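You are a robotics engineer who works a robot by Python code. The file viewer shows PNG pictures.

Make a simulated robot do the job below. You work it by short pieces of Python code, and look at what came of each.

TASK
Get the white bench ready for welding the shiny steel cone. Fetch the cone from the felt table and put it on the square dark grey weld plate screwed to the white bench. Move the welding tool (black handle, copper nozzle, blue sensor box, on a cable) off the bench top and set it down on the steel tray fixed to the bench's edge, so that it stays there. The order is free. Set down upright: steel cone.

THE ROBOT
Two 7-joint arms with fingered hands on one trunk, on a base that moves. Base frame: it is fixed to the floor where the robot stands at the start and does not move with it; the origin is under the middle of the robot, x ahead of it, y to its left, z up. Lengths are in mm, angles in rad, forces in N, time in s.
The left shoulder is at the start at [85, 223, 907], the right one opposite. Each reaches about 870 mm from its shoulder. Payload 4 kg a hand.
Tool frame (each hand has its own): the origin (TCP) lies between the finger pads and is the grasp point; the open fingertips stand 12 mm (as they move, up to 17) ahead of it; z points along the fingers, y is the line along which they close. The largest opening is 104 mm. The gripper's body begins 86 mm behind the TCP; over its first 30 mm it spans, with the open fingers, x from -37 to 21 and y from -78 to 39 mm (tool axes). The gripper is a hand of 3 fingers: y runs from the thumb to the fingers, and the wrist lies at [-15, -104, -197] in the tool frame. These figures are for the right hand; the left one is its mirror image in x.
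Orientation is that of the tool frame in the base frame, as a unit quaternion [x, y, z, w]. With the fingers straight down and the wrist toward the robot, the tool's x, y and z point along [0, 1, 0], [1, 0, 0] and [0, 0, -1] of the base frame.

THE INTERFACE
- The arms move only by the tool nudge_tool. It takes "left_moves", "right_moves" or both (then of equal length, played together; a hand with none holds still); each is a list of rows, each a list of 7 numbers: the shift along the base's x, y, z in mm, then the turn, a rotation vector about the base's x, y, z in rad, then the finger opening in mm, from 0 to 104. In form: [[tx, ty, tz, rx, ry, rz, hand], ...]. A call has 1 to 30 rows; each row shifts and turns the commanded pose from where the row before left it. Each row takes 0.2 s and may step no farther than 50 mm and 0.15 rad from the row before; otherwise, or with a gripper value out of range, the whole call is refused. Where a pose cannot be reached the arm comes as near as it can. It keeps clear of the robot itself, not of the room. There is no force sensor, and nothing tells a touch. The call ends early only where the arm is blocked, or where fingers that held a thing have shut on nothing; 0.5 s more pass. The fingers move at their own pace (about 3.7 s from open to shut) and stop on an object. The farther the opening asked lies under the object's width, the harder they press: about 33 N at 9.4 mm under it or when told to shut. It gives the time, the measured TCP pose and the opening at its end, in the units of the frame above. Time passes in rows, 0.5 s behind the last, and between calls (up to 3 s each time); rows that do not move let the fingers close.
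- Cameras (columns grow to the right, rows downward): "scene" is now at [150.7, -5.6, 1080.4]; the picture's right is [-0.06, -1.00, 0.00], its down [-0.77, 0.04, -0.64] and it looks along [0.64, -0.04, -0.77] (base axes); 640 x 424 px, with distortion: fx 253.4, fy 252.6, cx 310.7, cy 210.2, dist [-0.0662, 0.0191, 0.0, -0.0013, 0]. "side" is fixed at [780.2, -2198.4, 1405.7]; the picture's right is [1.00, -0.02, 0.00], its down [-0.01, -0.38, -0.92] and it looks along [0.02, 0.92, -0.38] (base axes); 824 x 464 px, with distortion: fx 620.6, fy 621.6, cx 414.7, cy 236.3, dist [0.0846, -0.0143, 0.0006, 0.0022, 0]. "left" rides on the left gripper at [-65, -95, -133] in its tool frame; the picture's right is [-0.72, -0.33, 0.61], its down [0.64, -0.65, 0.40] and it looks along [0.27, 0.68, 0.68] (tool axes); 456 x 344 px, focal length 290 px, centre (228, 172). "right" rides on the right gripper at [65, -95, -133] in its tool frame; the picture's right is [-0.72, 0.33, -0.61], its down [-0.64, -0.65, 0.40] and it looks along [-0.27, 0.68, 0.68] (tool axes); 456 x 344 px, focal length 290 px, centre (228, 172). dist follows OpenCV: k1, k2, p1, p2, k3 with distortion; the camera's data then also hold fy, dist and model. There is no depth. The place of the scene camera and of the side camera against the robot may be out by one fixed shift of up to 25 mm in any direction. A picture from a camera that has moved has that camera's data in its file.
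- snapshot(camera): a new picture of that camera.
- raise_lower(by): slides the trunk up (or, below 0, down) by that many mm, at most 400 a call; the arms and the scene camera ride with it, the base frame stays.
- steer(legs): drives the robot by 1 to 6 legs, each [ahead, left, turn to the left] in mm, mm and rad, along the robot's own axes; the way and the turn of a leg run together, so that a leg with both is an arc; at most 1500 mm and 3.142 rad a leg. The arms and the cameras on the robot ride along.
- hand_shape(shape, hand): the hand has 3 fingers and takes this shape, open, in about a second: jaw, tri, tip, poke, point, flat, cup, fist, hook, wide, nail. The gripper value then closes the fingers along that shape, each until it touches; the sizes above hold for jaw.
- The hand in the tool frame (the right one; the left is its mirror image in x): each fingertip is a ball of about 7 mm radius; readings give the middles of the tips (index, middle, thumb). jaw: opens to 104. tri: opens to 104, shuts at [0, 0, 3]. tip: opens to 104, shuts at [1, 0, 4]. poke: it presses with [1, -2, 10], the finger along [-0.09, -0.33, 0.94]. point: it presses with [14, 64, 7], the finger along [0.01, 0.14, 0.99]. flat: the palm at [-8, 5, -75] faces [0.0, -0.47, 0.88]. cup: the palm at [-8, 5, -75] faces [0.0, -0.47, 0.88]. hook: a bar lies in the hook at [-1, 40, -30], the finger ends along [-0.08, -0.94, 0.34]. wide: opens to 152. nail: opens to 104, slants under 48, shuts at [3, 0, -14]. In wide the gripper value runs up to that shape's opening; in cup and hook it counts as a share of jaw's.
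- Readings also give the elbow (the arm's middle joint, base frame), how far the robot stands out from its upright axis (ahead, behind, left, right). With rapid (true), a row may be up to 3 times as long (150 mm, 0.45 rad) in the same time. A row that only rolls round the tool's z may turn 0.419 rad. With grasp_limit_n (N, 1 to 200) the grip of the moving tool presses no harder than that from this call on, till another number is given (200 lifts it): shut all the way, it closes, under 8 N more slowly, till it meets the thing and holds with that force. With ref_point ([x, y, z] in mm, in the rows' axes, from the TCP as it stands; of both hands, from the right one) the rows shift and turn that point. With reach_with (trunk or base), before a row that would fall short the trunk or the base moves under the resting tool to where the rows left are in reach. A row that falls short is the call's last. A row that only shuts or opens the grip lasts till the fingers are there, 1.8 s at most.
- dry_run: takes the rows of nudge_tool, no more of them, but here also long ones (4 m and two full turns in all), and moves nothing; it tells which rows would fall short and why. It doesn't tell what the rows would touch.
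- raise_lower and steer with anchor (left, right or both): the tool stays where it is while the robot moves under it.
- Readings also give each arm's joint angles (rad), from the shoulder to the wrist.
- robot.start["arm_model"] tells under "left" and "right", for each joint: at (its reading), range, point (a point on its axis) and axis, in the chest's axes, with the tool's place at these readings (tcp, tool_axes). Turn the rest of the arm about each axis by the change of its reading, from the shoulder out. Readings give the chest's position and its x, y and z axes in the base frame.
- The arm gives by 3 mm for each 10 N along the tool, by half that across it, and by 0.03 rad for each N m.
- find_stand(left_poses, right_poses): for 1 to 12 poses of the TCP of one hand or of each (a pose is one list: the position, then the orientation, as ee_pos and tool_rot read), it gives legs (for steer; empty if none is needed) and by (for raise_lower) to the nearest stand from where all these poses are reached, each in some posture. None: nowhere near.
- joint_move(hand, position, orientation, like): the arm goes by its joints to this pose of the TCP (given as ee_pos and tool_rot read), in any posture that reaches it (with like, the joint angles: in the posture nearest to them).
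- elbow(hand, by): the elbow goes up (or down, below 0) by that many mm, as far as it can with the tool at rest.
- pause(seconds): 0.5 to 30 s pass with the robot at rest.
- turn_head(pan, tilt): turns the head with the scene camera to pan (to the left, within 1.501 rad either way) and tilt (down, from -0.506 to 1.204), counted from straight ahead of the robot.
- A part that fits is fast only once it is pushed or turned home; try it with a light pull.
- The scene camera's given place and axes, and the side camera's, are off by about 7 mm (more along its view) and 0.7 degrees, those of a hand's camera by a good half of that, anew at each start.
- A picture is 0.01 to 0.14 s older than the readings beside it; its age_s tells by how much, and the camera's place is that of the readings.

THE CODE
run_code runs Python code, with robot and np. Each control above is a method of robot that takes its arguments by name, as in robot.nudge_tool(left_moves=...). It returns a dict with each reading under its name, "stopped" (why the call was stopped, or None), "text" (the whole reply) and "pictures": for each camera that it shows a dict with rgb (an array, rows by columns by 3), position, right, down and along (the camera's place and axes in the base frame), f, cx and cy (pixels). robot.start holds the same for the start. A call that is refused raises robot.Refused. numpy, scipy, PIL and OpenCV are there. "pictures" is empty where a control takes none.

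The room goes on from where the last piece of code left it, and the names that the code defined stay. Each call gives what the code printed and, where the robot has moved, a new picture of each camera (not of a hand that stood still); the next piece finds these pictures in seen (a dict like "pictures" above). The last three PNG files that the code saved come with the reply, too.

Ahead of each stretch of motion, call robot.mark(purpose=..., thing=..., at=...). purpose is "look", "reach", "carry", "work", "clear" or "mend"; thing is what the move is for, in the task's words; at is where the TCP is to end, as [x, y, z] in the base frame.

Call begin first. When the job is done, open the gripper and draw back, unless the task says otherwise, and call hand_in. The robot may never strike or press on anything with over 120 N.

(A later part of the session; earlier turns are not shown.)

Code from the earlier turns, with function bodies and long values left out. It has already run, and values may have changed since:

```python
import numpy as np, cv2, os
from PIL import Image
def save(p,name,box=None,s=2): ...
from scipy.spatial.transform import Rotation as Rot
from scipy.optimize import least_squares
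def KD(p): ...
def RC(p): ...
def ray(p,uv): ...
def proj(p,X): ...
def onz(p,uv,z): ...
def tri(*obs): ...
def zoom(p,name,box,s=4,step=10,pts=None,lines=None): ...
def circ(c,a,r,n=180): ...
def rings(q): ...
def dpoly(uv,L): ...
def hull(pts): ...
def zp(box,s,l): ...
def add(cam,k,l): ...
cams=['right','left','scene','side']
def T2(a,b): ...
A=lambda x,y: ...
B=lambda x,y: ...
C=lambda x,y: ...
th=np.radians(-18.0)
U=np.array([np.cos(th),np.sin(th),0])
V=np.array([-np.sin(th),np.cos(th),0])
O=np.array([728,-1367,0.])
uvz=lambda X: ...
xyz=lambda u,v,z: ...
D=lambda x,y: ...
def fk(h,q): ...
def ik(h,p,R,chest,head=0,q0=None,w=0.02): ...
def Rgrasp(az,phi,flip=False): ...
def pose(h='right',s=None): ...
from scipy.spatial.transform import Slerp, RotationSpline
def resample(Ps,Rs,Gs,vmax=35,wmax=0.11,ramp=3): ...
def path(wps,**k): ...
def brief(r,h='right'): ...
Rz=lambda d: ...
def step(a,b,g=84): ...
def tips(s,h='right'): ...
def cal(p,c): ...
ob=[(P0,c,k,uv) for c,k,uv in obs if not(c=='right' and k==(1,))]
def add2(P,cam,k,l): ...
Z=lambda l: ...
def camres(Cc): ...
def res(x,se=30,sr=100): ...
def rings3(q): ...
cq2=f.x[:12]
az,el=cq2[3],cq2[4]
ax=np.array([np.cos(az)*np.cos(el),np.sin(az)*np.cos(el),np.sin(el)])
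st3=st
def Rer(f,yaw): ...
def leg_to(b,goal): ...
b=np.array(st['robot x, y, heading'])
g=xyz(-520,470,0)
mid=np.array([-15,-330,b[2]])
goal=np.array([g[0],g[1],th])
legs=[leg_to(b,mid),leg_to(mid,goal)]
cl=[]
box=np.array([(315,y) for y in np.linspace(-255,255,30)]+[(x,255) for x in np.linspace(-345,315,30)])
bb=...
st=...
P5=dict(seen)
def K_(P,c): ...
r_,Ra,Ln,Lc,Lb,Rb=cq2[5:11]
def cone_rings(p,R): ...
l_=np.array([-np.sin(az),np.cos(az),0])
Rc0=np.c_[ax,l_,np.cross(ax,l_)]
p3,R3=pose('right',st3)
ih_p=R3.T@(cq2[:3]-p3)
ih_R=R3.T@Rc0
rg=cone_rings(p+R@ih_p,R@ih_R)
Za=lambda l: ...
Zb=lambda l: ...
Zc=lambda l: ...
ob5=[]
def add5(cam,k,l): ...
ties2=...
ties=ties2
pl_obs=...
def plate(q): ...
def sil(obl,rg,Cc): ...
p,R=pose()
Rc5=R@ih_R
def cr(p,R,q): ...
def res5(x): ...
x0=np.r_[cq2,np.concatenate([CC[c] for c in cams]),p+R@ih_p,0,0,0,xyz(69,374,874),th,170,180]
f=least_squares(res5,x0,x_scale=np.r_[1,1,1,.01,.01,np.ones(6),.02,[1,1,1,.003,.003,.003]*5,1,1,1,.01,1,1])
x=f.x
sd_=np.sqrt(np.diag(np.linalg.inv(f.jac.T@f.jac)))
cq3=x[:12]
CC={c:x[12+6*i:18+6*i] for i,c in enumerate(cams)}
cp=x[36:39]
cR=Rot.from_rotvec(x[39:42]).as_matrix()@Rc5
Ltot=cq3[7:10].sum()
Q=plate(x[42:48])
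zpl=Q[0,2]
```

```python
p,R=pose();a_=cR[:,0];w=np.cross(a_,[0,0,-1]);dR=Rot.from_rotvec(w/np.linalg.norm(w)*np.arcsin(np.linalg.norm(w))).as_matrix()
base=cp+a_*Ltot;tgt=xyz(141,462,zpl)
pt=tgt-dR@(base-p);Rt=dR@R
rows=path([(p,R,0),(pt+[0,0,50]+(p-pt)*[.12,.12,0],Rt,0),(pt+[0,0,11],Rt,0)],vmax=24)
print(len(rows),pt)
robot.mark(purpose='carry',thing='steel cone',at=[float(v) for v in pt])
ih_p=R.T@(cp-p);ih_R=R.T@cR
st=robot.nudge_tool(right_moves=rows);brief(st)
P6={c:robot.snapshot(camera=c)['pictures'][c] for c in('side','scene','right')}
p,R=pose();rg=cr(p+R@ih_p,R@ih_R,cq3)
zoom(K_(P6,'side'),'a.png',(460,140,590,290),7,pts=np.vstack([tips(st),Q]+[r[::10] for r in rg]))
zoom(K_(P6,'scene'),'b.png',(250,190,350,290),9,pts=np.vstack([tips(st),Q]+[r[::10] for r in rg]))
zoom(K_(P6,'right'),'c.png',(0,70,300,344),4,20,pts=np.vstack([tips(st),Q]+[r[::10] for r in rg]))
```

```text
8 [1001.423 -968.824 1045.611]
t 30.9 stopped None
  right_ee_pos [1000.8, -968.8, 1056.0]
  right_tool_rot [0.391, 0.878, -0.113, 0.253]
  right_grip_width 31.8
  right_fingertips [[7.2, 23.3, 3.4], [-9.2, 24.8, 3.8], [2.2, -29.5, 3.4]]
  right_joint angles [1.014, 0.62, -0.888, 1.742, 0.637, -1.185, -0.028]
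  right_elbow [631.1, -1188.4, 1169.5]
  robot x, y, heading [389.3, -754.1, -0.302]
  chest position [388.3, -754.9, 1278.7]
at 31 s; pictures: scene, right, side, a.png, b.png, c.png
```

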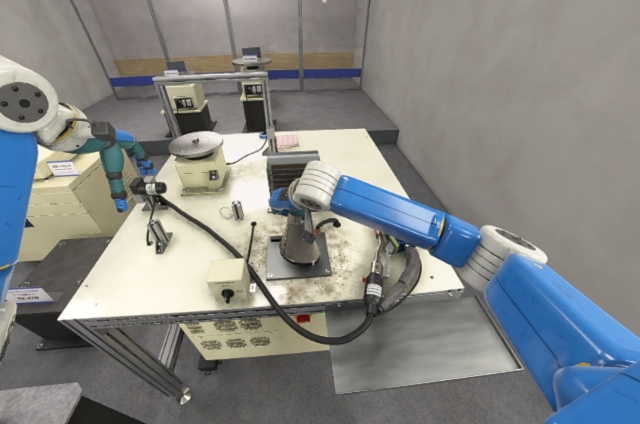

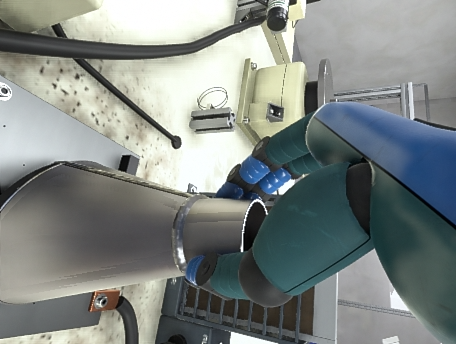

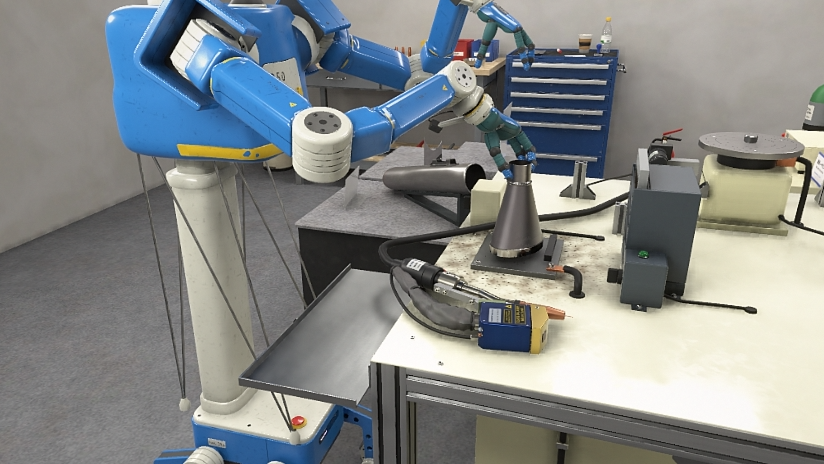

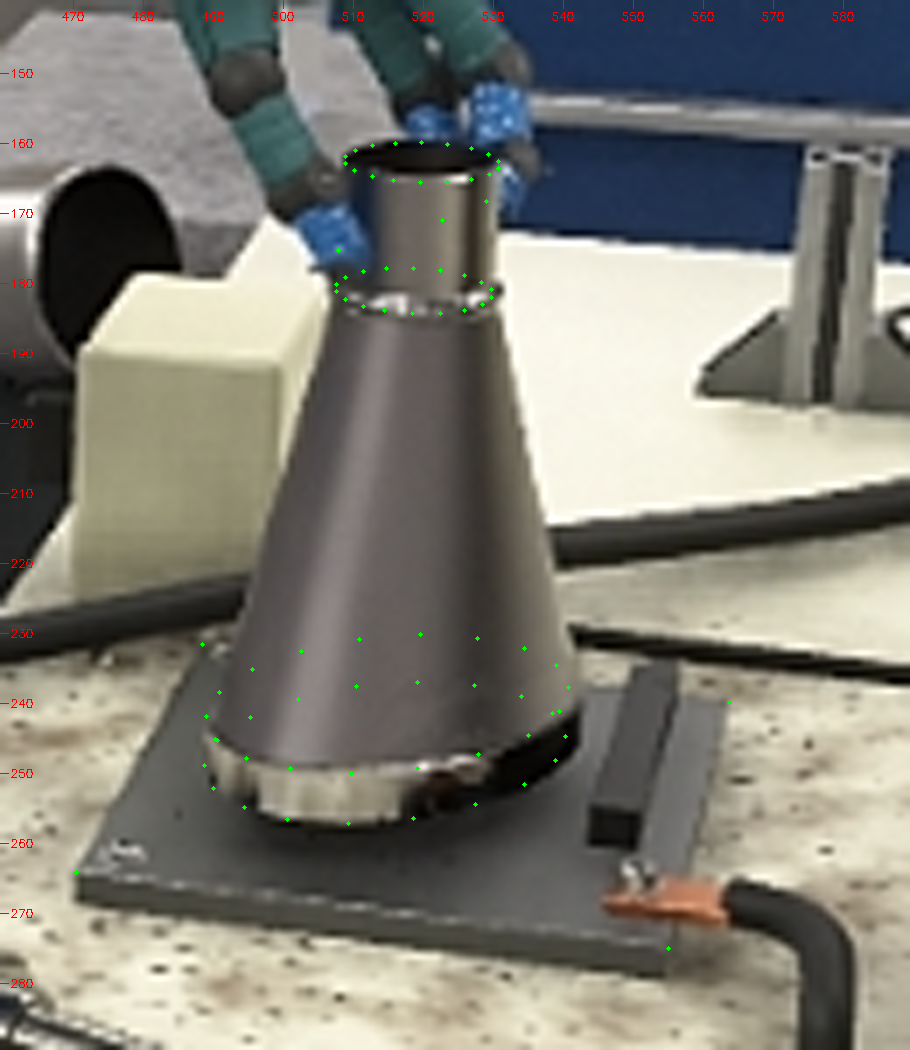

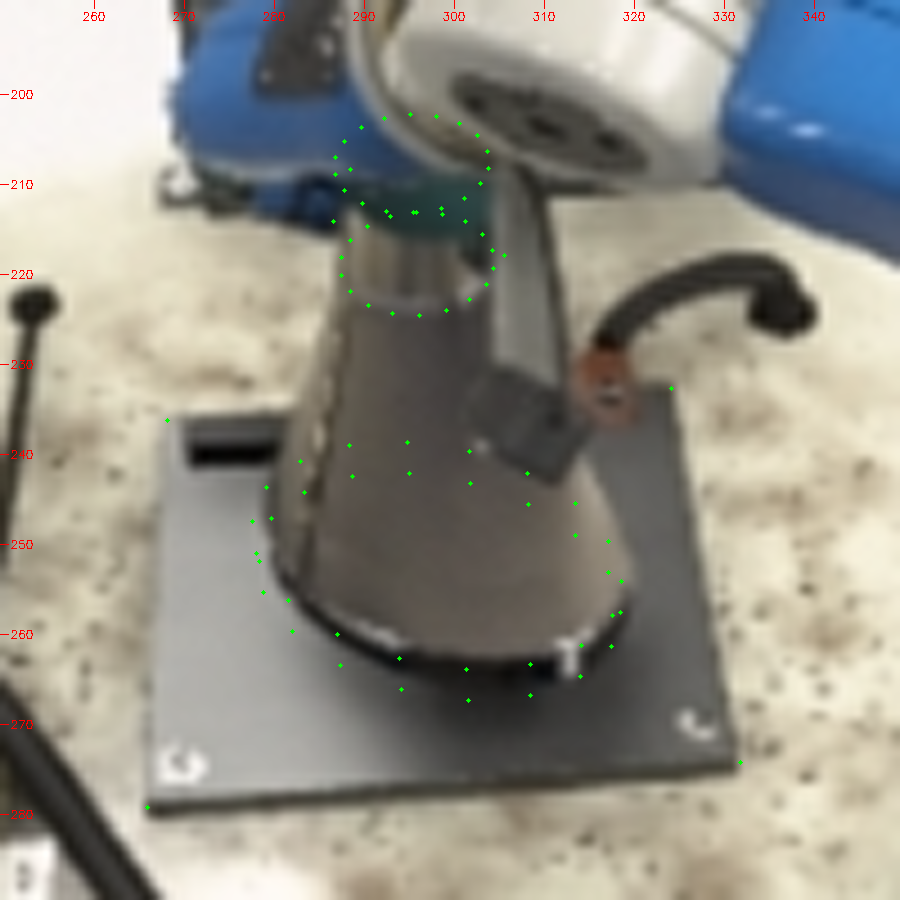

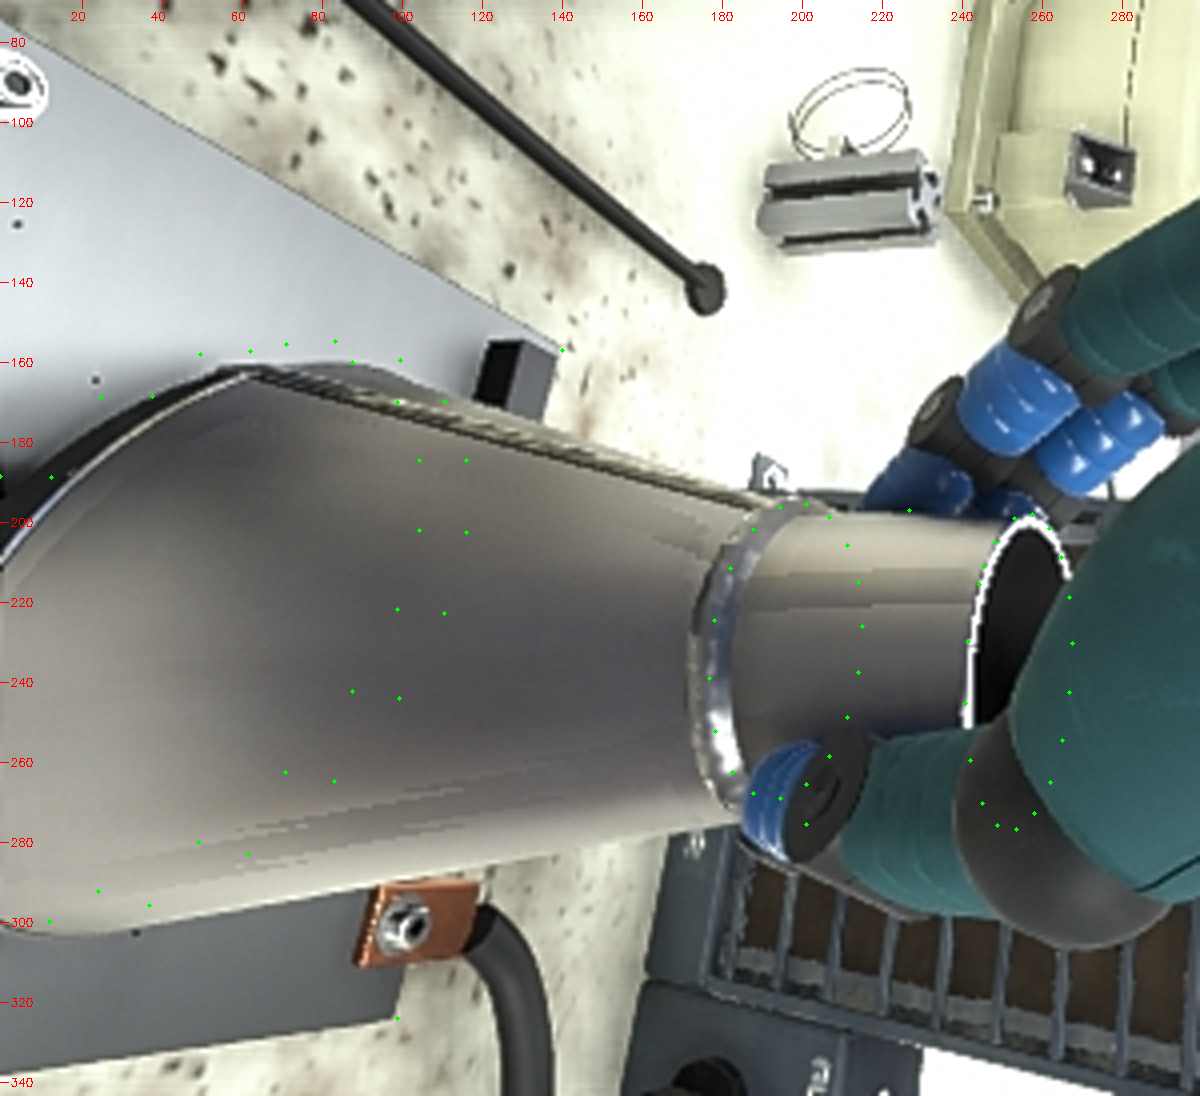

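```python
st=robot.nudge_tool(right_moves=[[0.4,-0.3,-5,0,0,0,0],[0.4,-0.3,-4,0,0,0,0],[0.4,-0.3,-2.8,0,0,0,0]]);brief(st)
P7={c:robot.snapshot(camera=c)['pictures'][c] for c in('side','scene','right')}
p,R=pose();rg=cr(p+R@ih_p,R@ih_R,cq3)
zoom(K_(P7,'right'),'c.png',(0,70,300,344),4,20,pts=np.vstack([tips(st),Q]+[r[::10] for r in rg]))
zoom(K_(P7,'side'),'a.png',(460,140,590,290),7,pts=np.vstack([tips(st),Q]+[r[::10] for r in rg]))
zoom(P5['scene'],'b.png',(350,210,440,325),11)
```

```text
t 31.6 stopped None
  right_ee_pos [1003.4, -968.9, 1047.3]
  right_tool_rot [0.391, 0.878, -0.113, 0.253]
  right_grip_width 31.8
  right_fingertips [[7.2, 23.3, 3.4], [-9.2, 24.8, 3.8], [2.2, -29.5, 3.4]]
  right_joint angles [1.0, 0.613, -0.897, 1.726, 0.621, -1.164, -0.031]
  right_elbow [628.8, -1185.4, 1165.3]
  robot x, y, heading [389.3, -754.1, -0.302]
  chest position [388.1, -754.9, 1278.7]
at 32 s; pictures: scene, right, side, c.png, a.png, b.png
```

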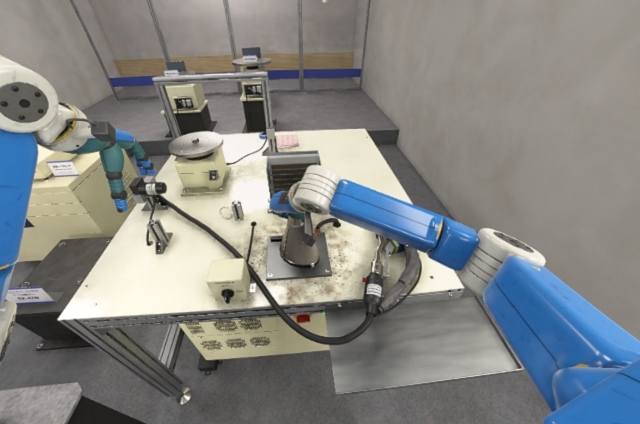

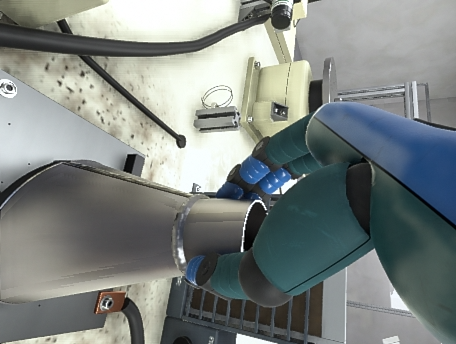

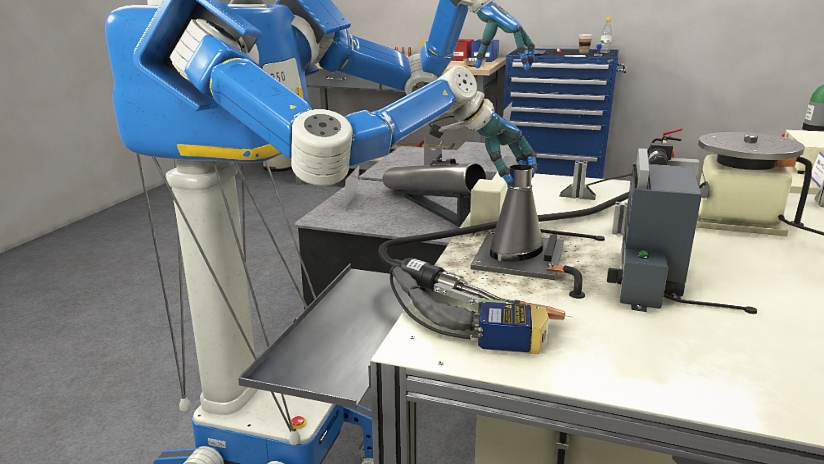

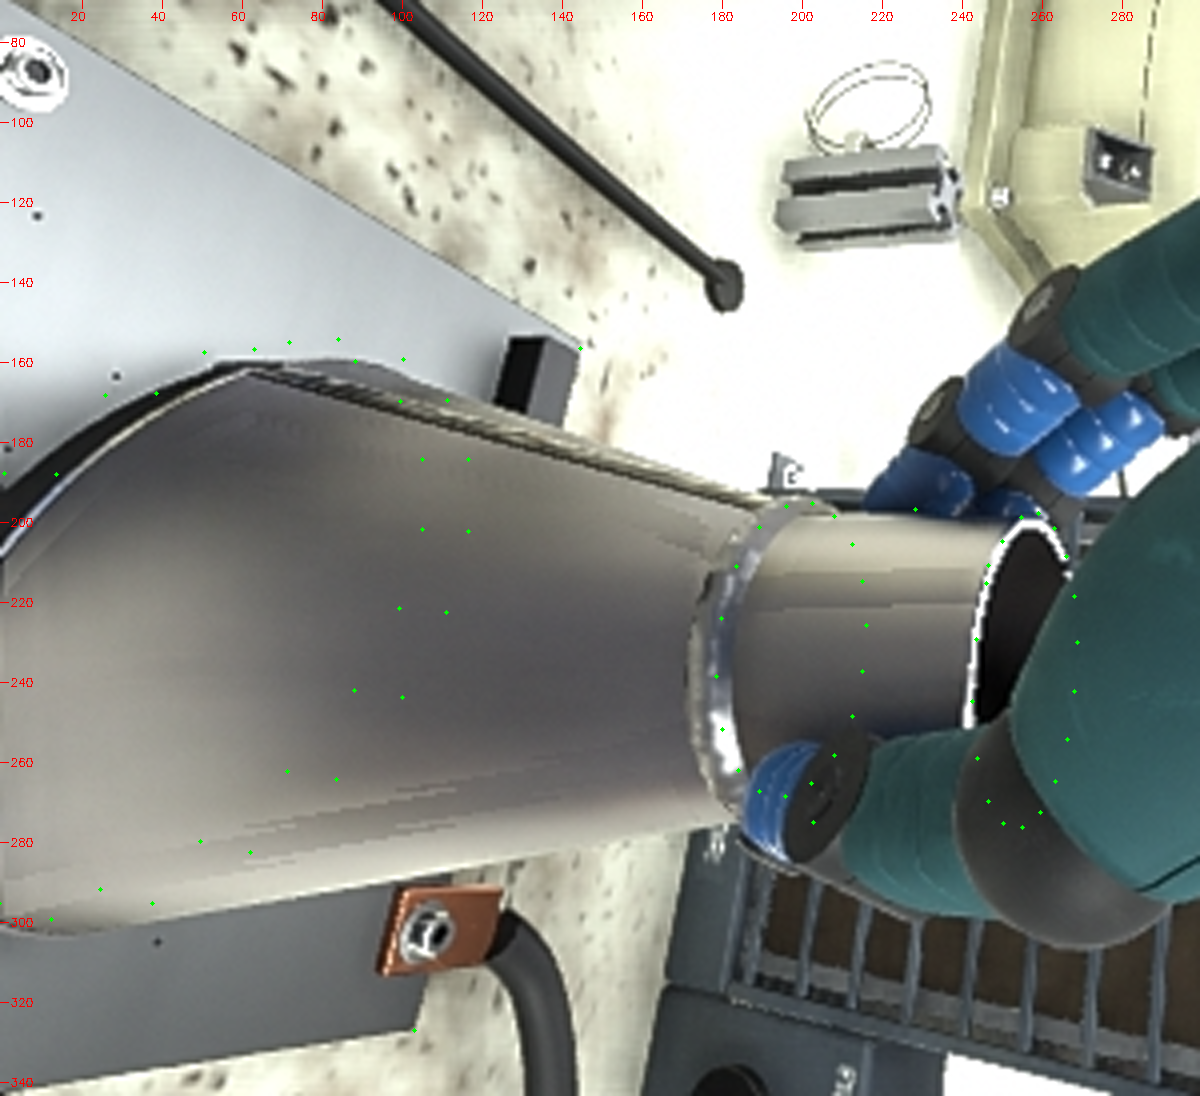

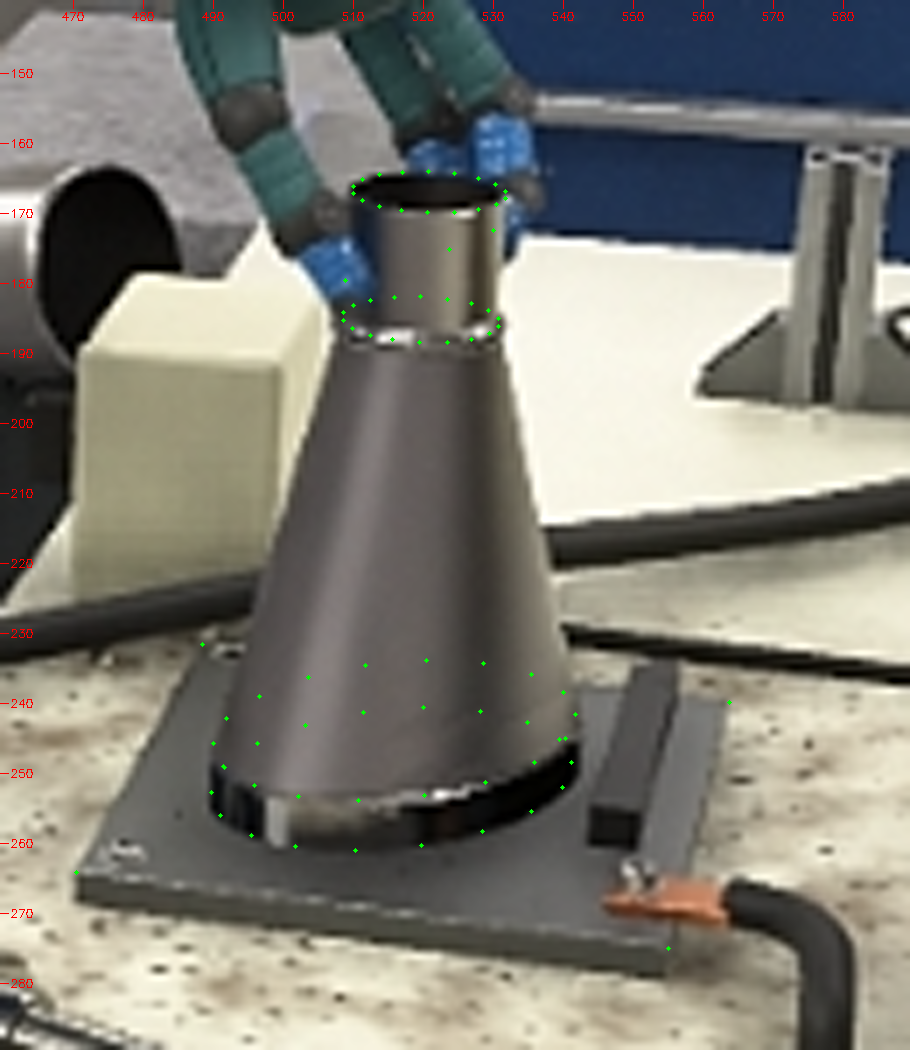

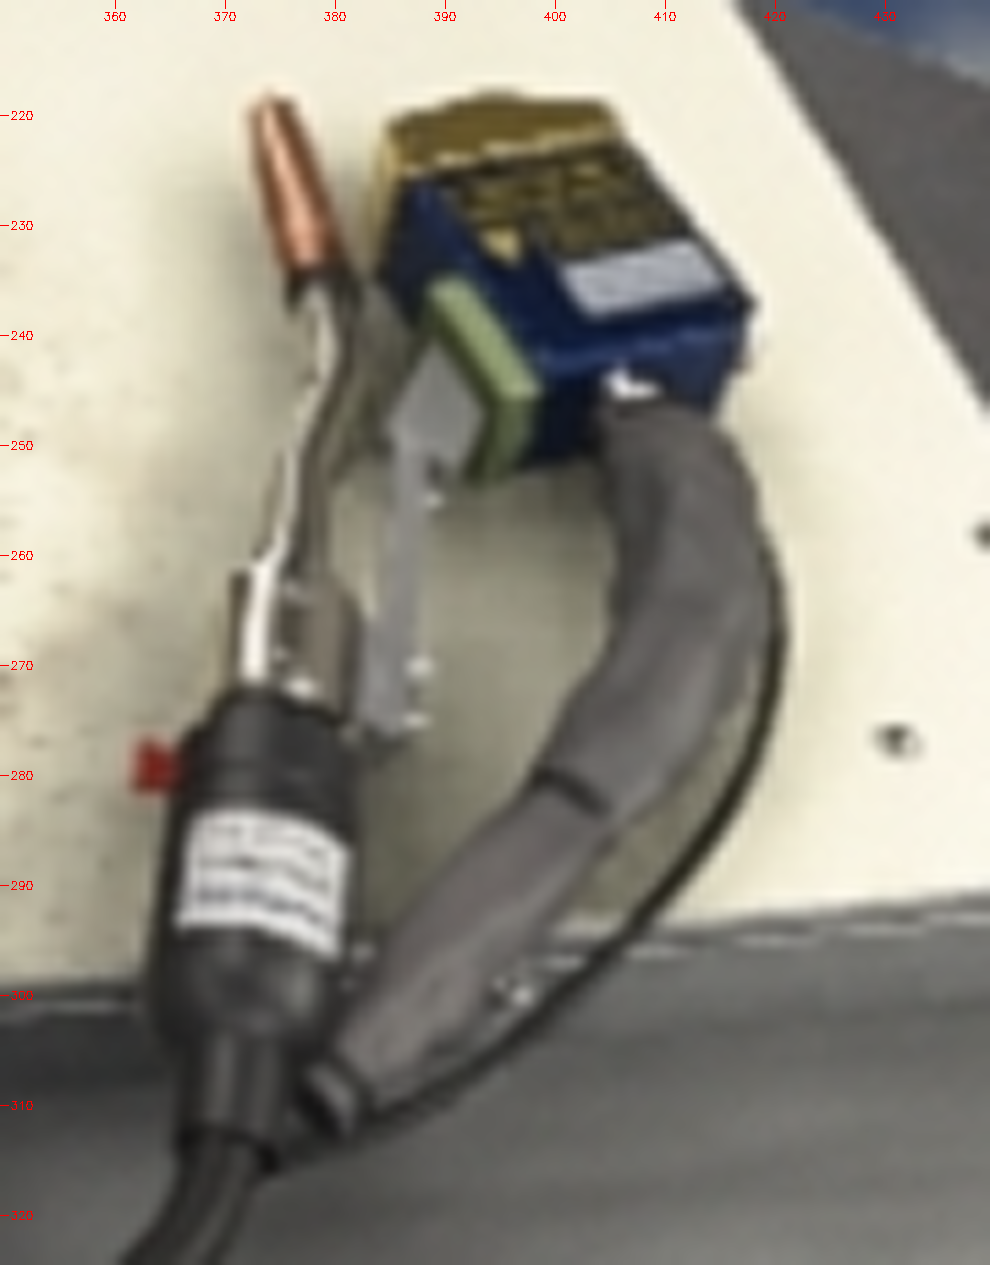

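```python
E1=lambda x,y:zp((350,210),11,[(x,y)])[0];E2=lambda x,y:zp((370,240),7,[(x,y)])[0];E3=lambda x,y:zp((320,205),6,[(x,y)])[0]
s5=K_(P5,'scene');d5=K_(P5,'side')
for k,a,b in [('nozzle tip',E1(268,100),E2(1362,530)),('nozzle base',E1(315,270),E2(1045,448)),('box rear outer top',E1(745,315),E2(775,585)),('box front outer top',E1(625,135),E2(1125,615)),
 ('green rear top',E1(520,390),E2(762,425)),('label box',E1(640,278),E2(873,528)),('label handle',E1(262,880),E2(325,165)),('tie',E1(572,782),E2(305,338)),('screw1',E1(415,720),E2(472,348)),('screw2',E1(418,665),E2(517,364)),('screw3',E1(435,480),E2(710,432)),
 ('cable exit',E1(222,1140),E2(160,160)),('bench screw',E1(895,740),E2(296,682)),('bench S',E3(865,495),B(562,543)),('tray SW',E3(1222,985),B(35,610)),('tray SE',E3(938,538),B(505,706)),('tray NW',E3(95,1135),B(481,153))]:
    X,e=tri((s5,a),(d5,b));print(k,uvz(X).round(1),e[0].round(1))
def plan(p,z,u0,u1,v0,v1,s=2,grid=50):
    uu=np.arange(u1,u0,-1/s);vv=np.arange(v1,v0,-1/s);VV,UU=np.meshgrid(vv,uu)
    X=O+UU[...,None]*U+VV[...,None]*V+[0,0,z];Xc=(X-p['position'])@RC(p).T;K,Dd=KD(p)
    x=Xc[...,0]/Xc[...,2];y=Xc[...,1]/Xc[...,2];r2=x*x+y*y;k=1+Dd[0]*r2+Dd[1]*r2*r2
    xd=x*k+2*Dd[2]*x*y+Dd[3]*(r2+2*x*x);yd=y*k+Dd[2]*(r2+2*y*y)+2*Dd[3]*x*y
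    mx=(K[0,0]*xd+K[0,2]).astype(np.float32);my=(K[1,1]*yd+K[1,2]).astype(np.float32);mx[Xc[...,2]<10]=-9
    im=cv2.remap(p['rgb'],mx,my,cv2.INTER_CUBIC)
    if grid:
        for u in range(int(np.ceil(u0/grid))*grid,u1,grid):
            cv2.putText(im,str(u),(2,int((u1-u)*s)),0,.45,(255,0,0),1)
            for v in range(int(np.ceil(v0/grid))*grid,v1,grid):
                cv2.drawMarker(im,(int((v1-v)*s),int((u1-u)*s)),(255,0,0),0,7);cv2.putText(im,str(v),(int((v1-v)*s)-12,12),0,.45,(255,0,0),1)
    return im
Image.fromarray(plan(s5,893,-250,320,-80,620,2)).save('a.png')
```

```text
nozzle tip [266.8 189.  894.6] 2.5
nozzle base [189.6 198.3 898.5] 1.5
box rear outer top [145.1  88.1 913.6] 1.9
box front outer top [220.9  94.9 915. ] 0.9
green rear top [126.  162.  912.9] 1.0
label box [161.3 114.3 916.2] 0.8
label handle [-17.9 275.1 913.2] 2.4
tie [  4.1 189.2 905.7] 3.3
screw1 [ 37.8 217.3 892.9] 0.2
screw2 [ 52.5 211.3 893.9] 1.3
screw3 [109.3 187.6 896. ] 2.4
cable exit [-72.8 296.6 898. ] 3.0
bench screw [ 32.3  82.7 870.5] 0.4
bench S [-10.1   2.5 868.2] 0.4
tray SW [-215.2  -47.8  830.7] 0.4
tray SE [-14.7 -49.9 829.4] 0.4
tray NW [-213.6  401.3  831.3] 0.4
at 32 s; pictures: a.png
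```

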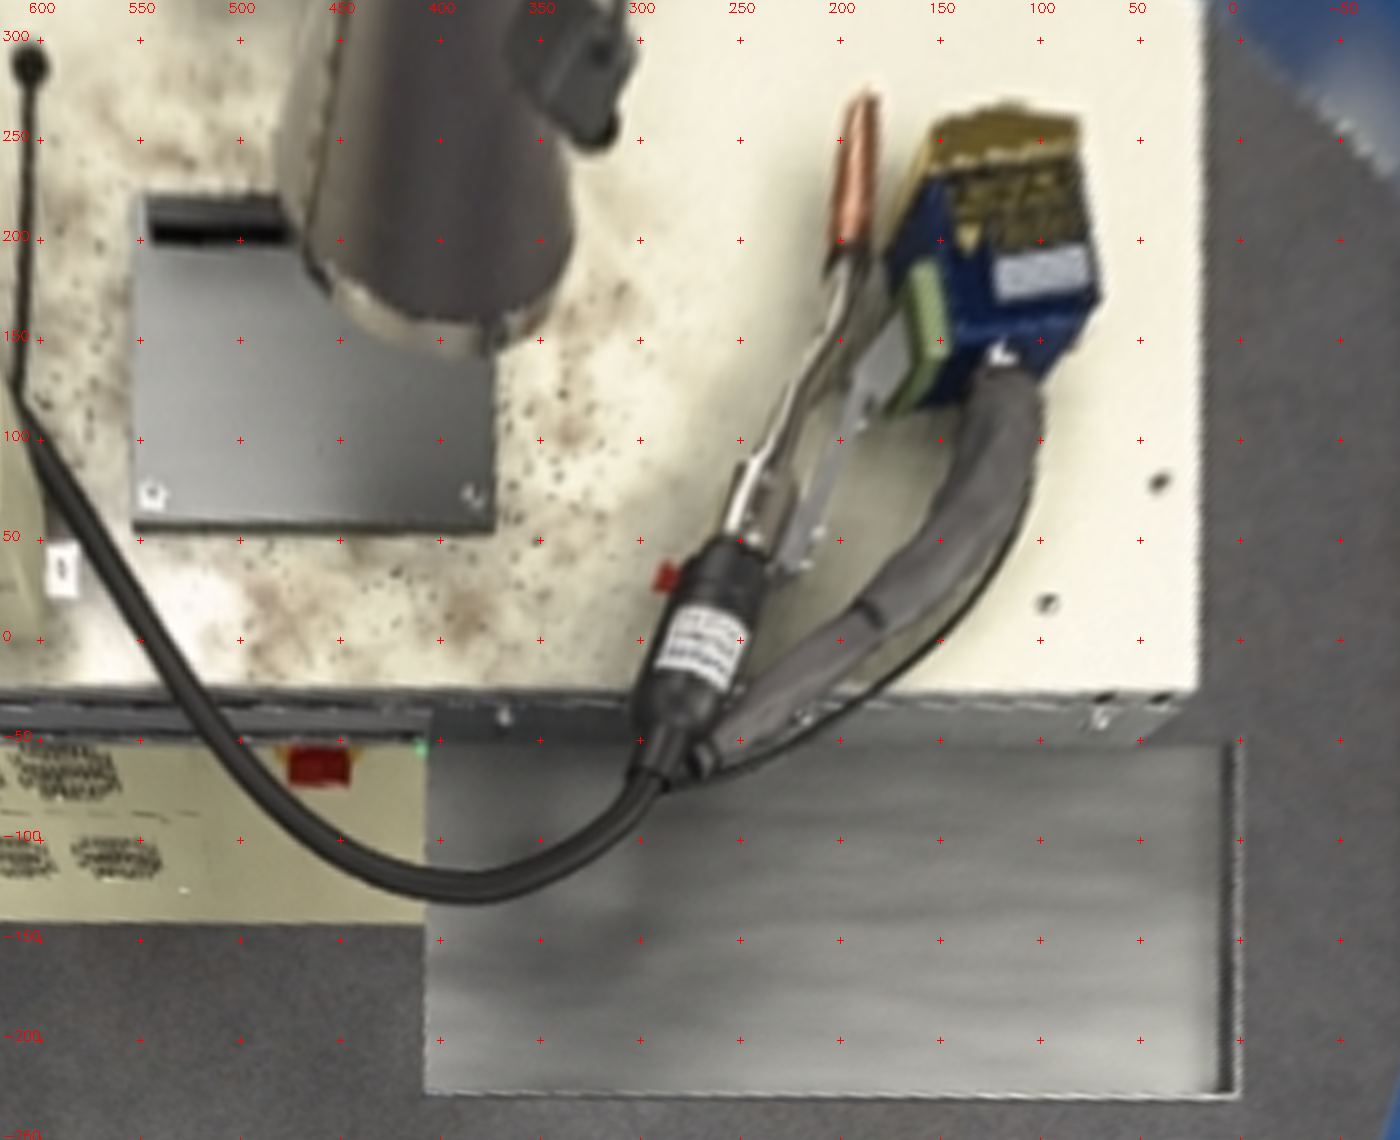

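```python
def Rdown(deg):
    a=th+np.radians(deg);y=np.array([np.cos(a),np.sin(a),0]);z=np.array([0,0,-1.]);return np.c_[np.cross(y,z),y,z]
p,R=pose();Rt=Rdown(68);gt=xyz(106,211,896)
sl=Slerp([0,1],Rot.from_matrix([R,Rt]))
w1=p-R[:,2]*50+[0,0,8];w2=xyz(135,340,1085)
rows1=[[0,0,0,0,0,0,72]]+path([(p,R,72),(w1,R,72)],vmax=25,ramp=2)
rows2=path([(w1,R,72),(w2,sl(.5).as_matrix(),70),(gt+[0,0,65],Rt,66)])
print(len(rows1),len(rows2),uvz(w1));d=robot.dry_run(right_moves=rows1+rows2)['text'];print(d)
if d.startswith('every'):
    robot.mark(purpose='clear',thing='steel cone',at=[float(v) for v in w1])
    st=robot.nudge_tool(right_moves=rows1);print(st['stopped'],st['right_grip_width'],st['right_ee_pos'])
    if st['stopped'] is None:
        robot.mark(purpose='reach',thing='welding tool',at=[float(v) for v in gt])
        st=robot.nudge_tool(right_moves=rows2);brief(st)
cmd_p,cmd_R=gt+[0,0,65],Rt
print(cmd_p)
```

```text
5 12 [ 115.867  477.057 1097.626]
every row is in reach
right fingertips at the last pose, as now bent (base frame): [[902.0, -1177.0, 955.0], [915.0, -1186.0, 955.0], [872.0, -1220.0, 956.0]]
None 71.8 [984.3, -950.0, 1093.5]
t 38.1 stopped None
  right_ee_pos [894.6, -1200.7, 960.9]
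  right_tool_rot [0.342, 0.94, 0.001, -0.004]
  right_grip_width 65.7
  right_fingertips [[6.0, 40.2, 3.6], [-11.5, 40.6, 4.3], [-0.6, -40.4, 2.2]]
  right_joint angles [0.702, 0.929, -0.565, 1.307, 1.63, -1.22, -0.958]
  right_elbow [515.9, -1262.0, 1155.8]
  robot x, y, heading [389.3, -754.1, -0.302]
  chest position [388.3, -754.4, 1280.0]
[  894.015 -1199.083   961.   ]
at 38 s; pictures: scene, right, side
```

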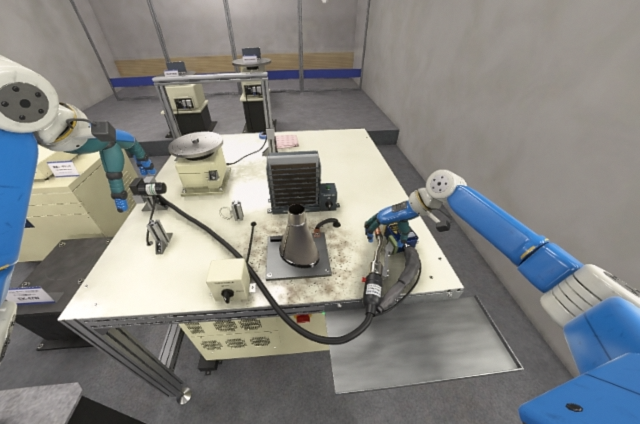

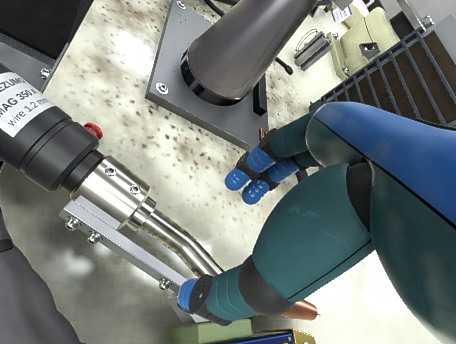

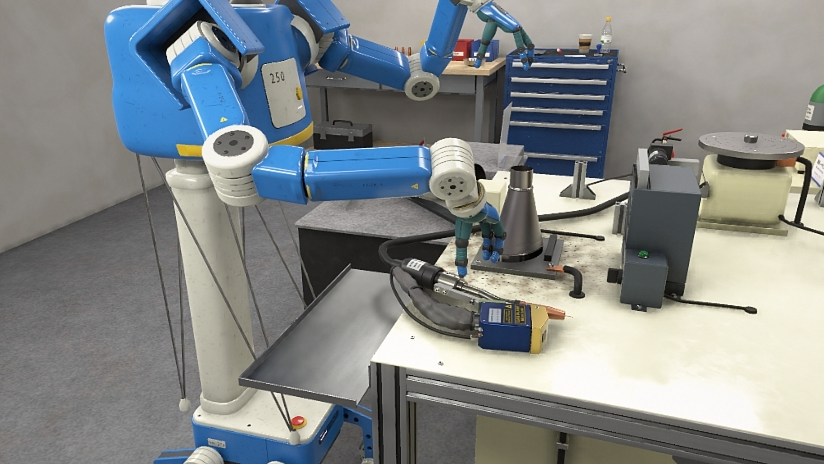

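```python
P8=dict(seen);st8=st
h8=K_(P8,'right')
zoom(h8,'a.png',(0,110,330,344),4,20,pts=np.vstack([tips(st),xyz(37.8,217.3,892.9),xyz(52.5,211.3,893.9),xyz(109.3,187.6,896),xyz(266.8,189,894.6)]))
Image.fromarray(plan(h8,895,-30,220,100,330,4,25)).save('b.png')
for k,a,b,c in[('s1',(72,224.5),E2(470,349),E1(415,720)),('s2',(94.5,238),E2(516,366),E1(418,665)),('s3',(163.5,285),E2(709,433),E1(435,480))]:
    X,e=tri((h8,a),(d5,b));print(k,uvz(X),e)
```

```text
s1 [ 37.023 215.081 893.269] [0.653 0.653]
s2 [ 51.386 209.739 893.327] [0.037 0.037]
s3 [105.283 189.839 891.879] [1.378 1.378]
at 38 s; pictures: a.png, b.png
```

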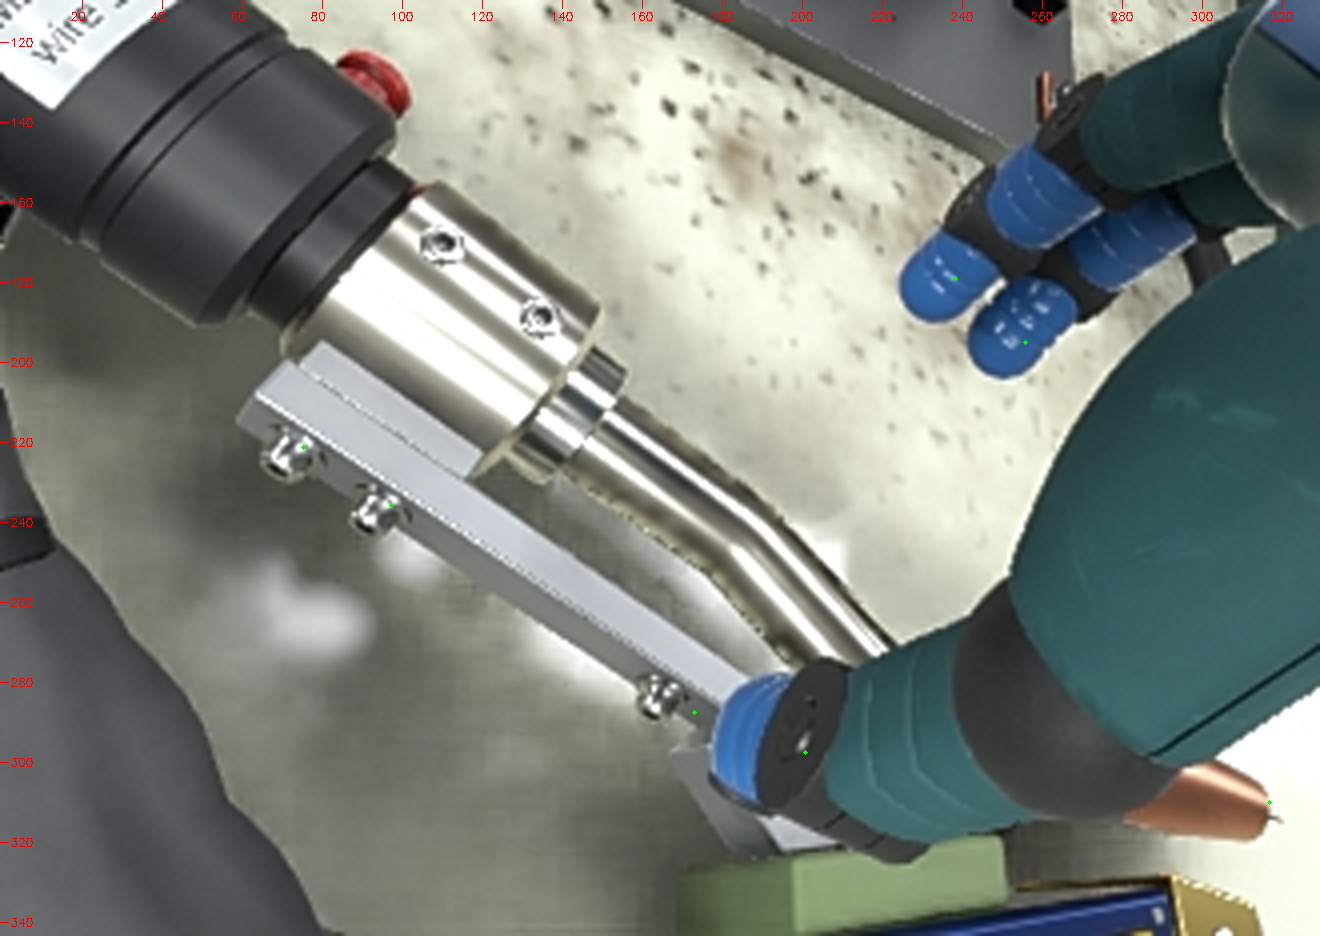

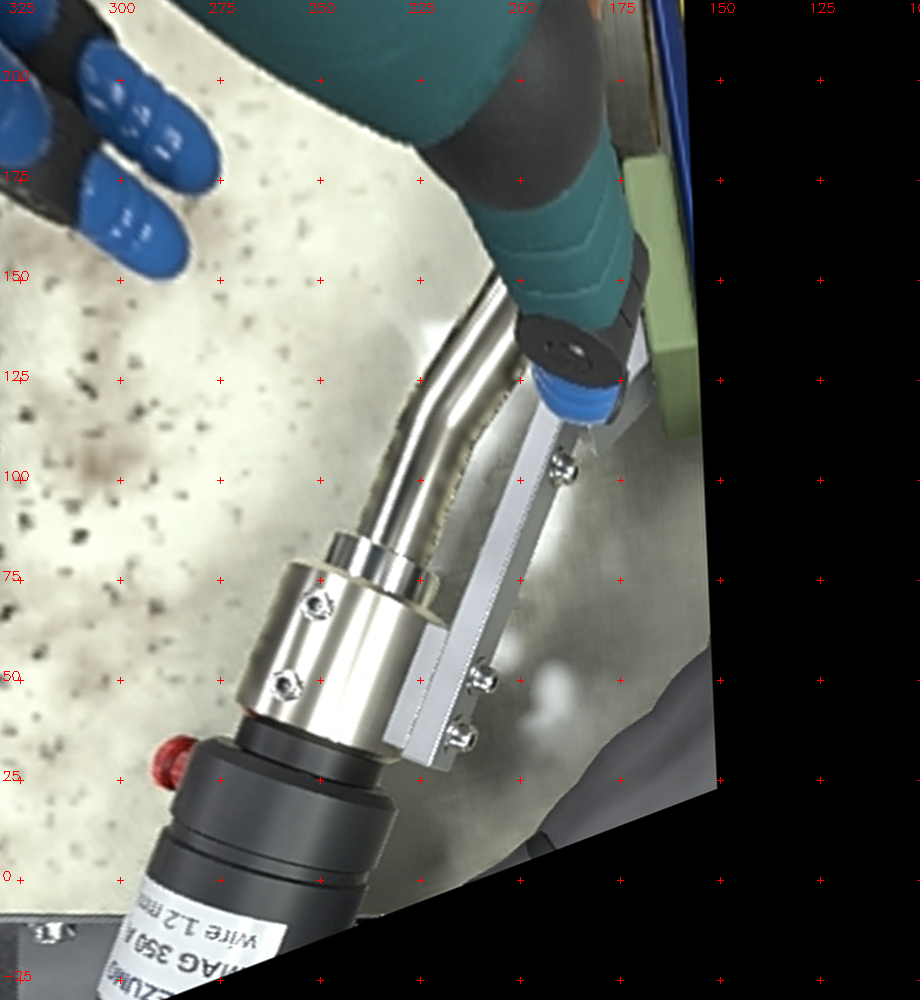

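```python
p,R=pose();Rt=Rdown(70);gt=xyz(101.5,213.3,895)
rows=path([((p+cmd_p)/2,R,66),(gt,Rt,60)],vmax=20,ramp=2)+[[0,0,0,0,0,0,0],[0,0,0,0,0,0,0]]
robot.mark(purpose='reach',thing='welding tool',at=[float(v) for v in gt])
st=robot.nudge_tool(right_moves=rows);brief(st);print(gt,[uvz(t_) for t_ in tips(st)])
P9={c:robot.snapshot(camera=c)['pictures'][c] for c in('side','scene','right')};st9=st
zoom(K_(P9,'right'),'a.png',(60,110,360,344),4,20,pts=tips(st))
zoom(K_(P9,'side'),'b.png',(370,240,580,365),6,pts=tips(st))
```

```text
t 41.3 stopped None
  right_ee_pos [889.6, -1195.7, 892.3]
  right_tool_rot [0.325, 0.946, -0.001, 0.002]
  right_grip_width 31.1
  right_fingertips [[7.4, 23.5, 4.1], [-12.2, 23.6, 4.3], [-0.2, -25.1, 2.9]]
  right_joint angles [0.644, 0.846, -0.59, 1.216, 1.597, -1.152, -1.091]
  right_elbow [515.7, -1245.8, 1127.7]
  robot x, y, heading [389.3, -754.1, -0.302]
  chest position [388.9, -755.5, 1278.2]
[  890.446 -1195.505   895.   ] [array([101.822, 237.46 , 888.153]), array([120.284, 230.875, 888.04 ]), array([ 92.404, 189.181, 889.416])]
at 41 s; pictures: scene, right, side, a.png, b.png
```

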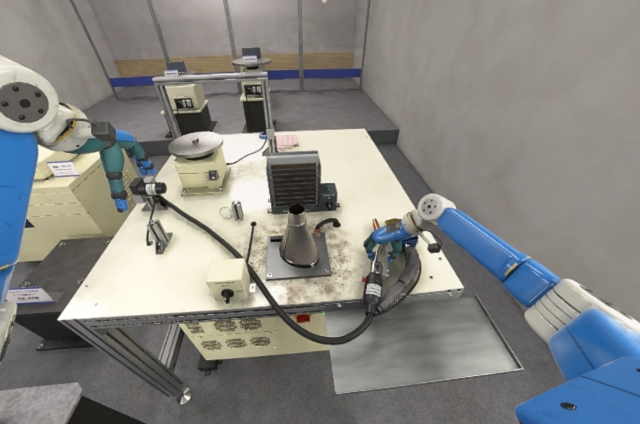

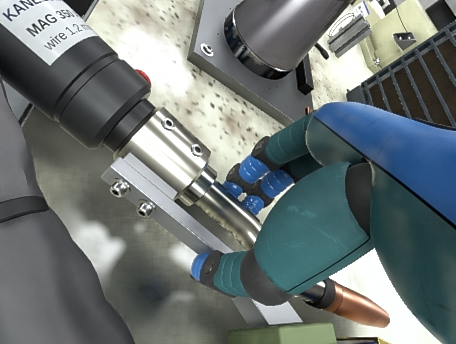

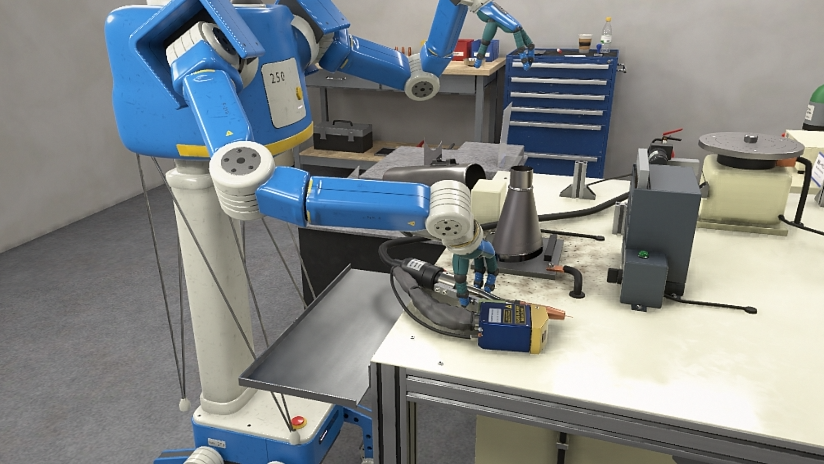

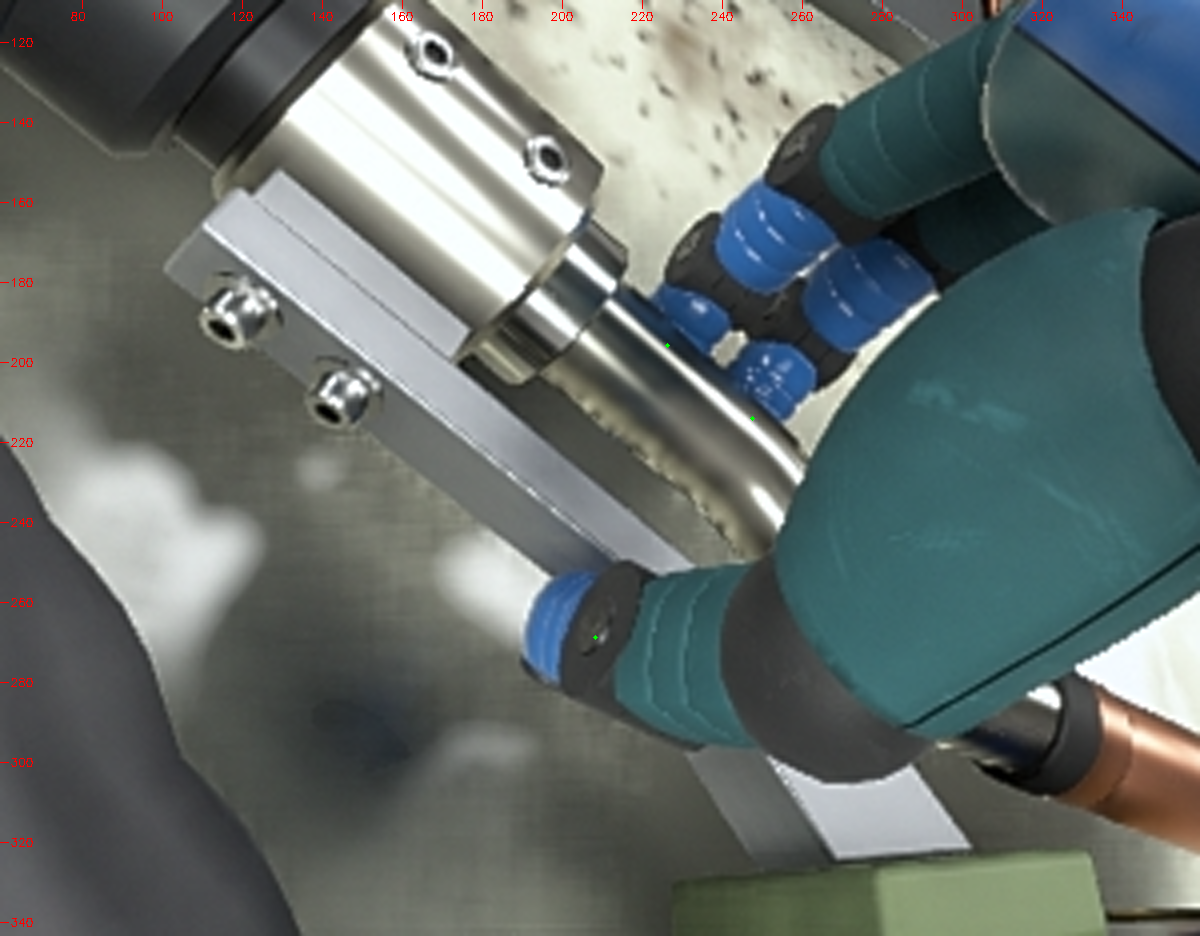

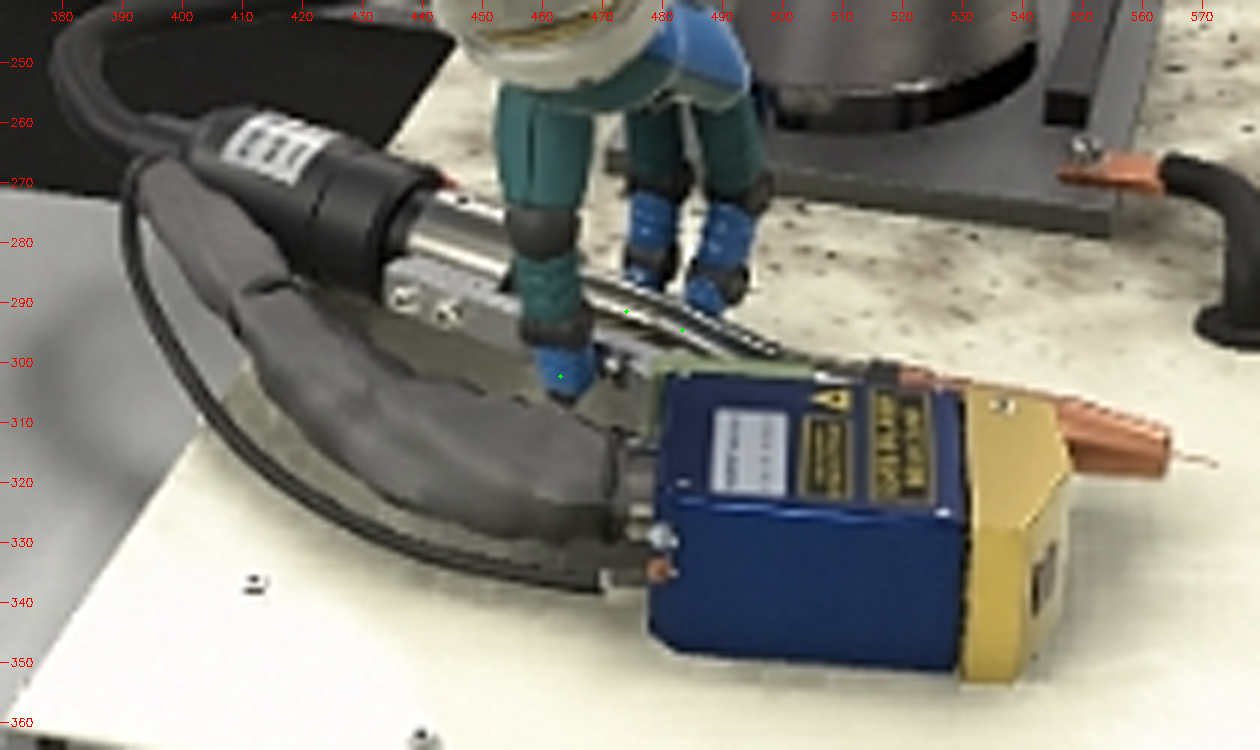

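```python
robot.mark(purpose='carry',thing='welding tool',at=[float(v) for v in xyz(-80,155,842)])
st=robot.nudge_tool(right_moves=[[0,0,dz,0,0,0,0] for dz in(3,6,8,8,5)]);brief(st)
def snap(): return {c:robot.snapshot(camera=c)['pictures'][c] for c in('side','scene','right')}
P10=snap();st10=st
zoom(K_(P10,'right'),'a.png',(60,110,360,344),4,20,pts=tips(st))
zoom(K_(P10,'side'),'b.png',(370,215,580,365),6,pts=tips(st))
```

```text
t 42.7 stopped None
  right_ee_pos [889.4, -1197.6, 921.4]
  right_tool_rot [0.325, 0.946, -0.001, 0.001]
  right_grip_width 25.5
  right_fingertips [[7.6, 21.2, 2.0], [-10.3, 15.1, 0.6], [1.1, -18.3, 1.2]]
  right_joint angles [0.656, 0.888, -0.569, 1.285, 1.602, -1.189, -1.03]
  right_elbow [513.1, -1255.9, 1138.8]
  robot x, y, heading [389.3, -754.1, -0.302]
  chest position [390.9, -758.3, 1280.4]
at 43 s; pictures: scene, right, side, a.png, b.png
```

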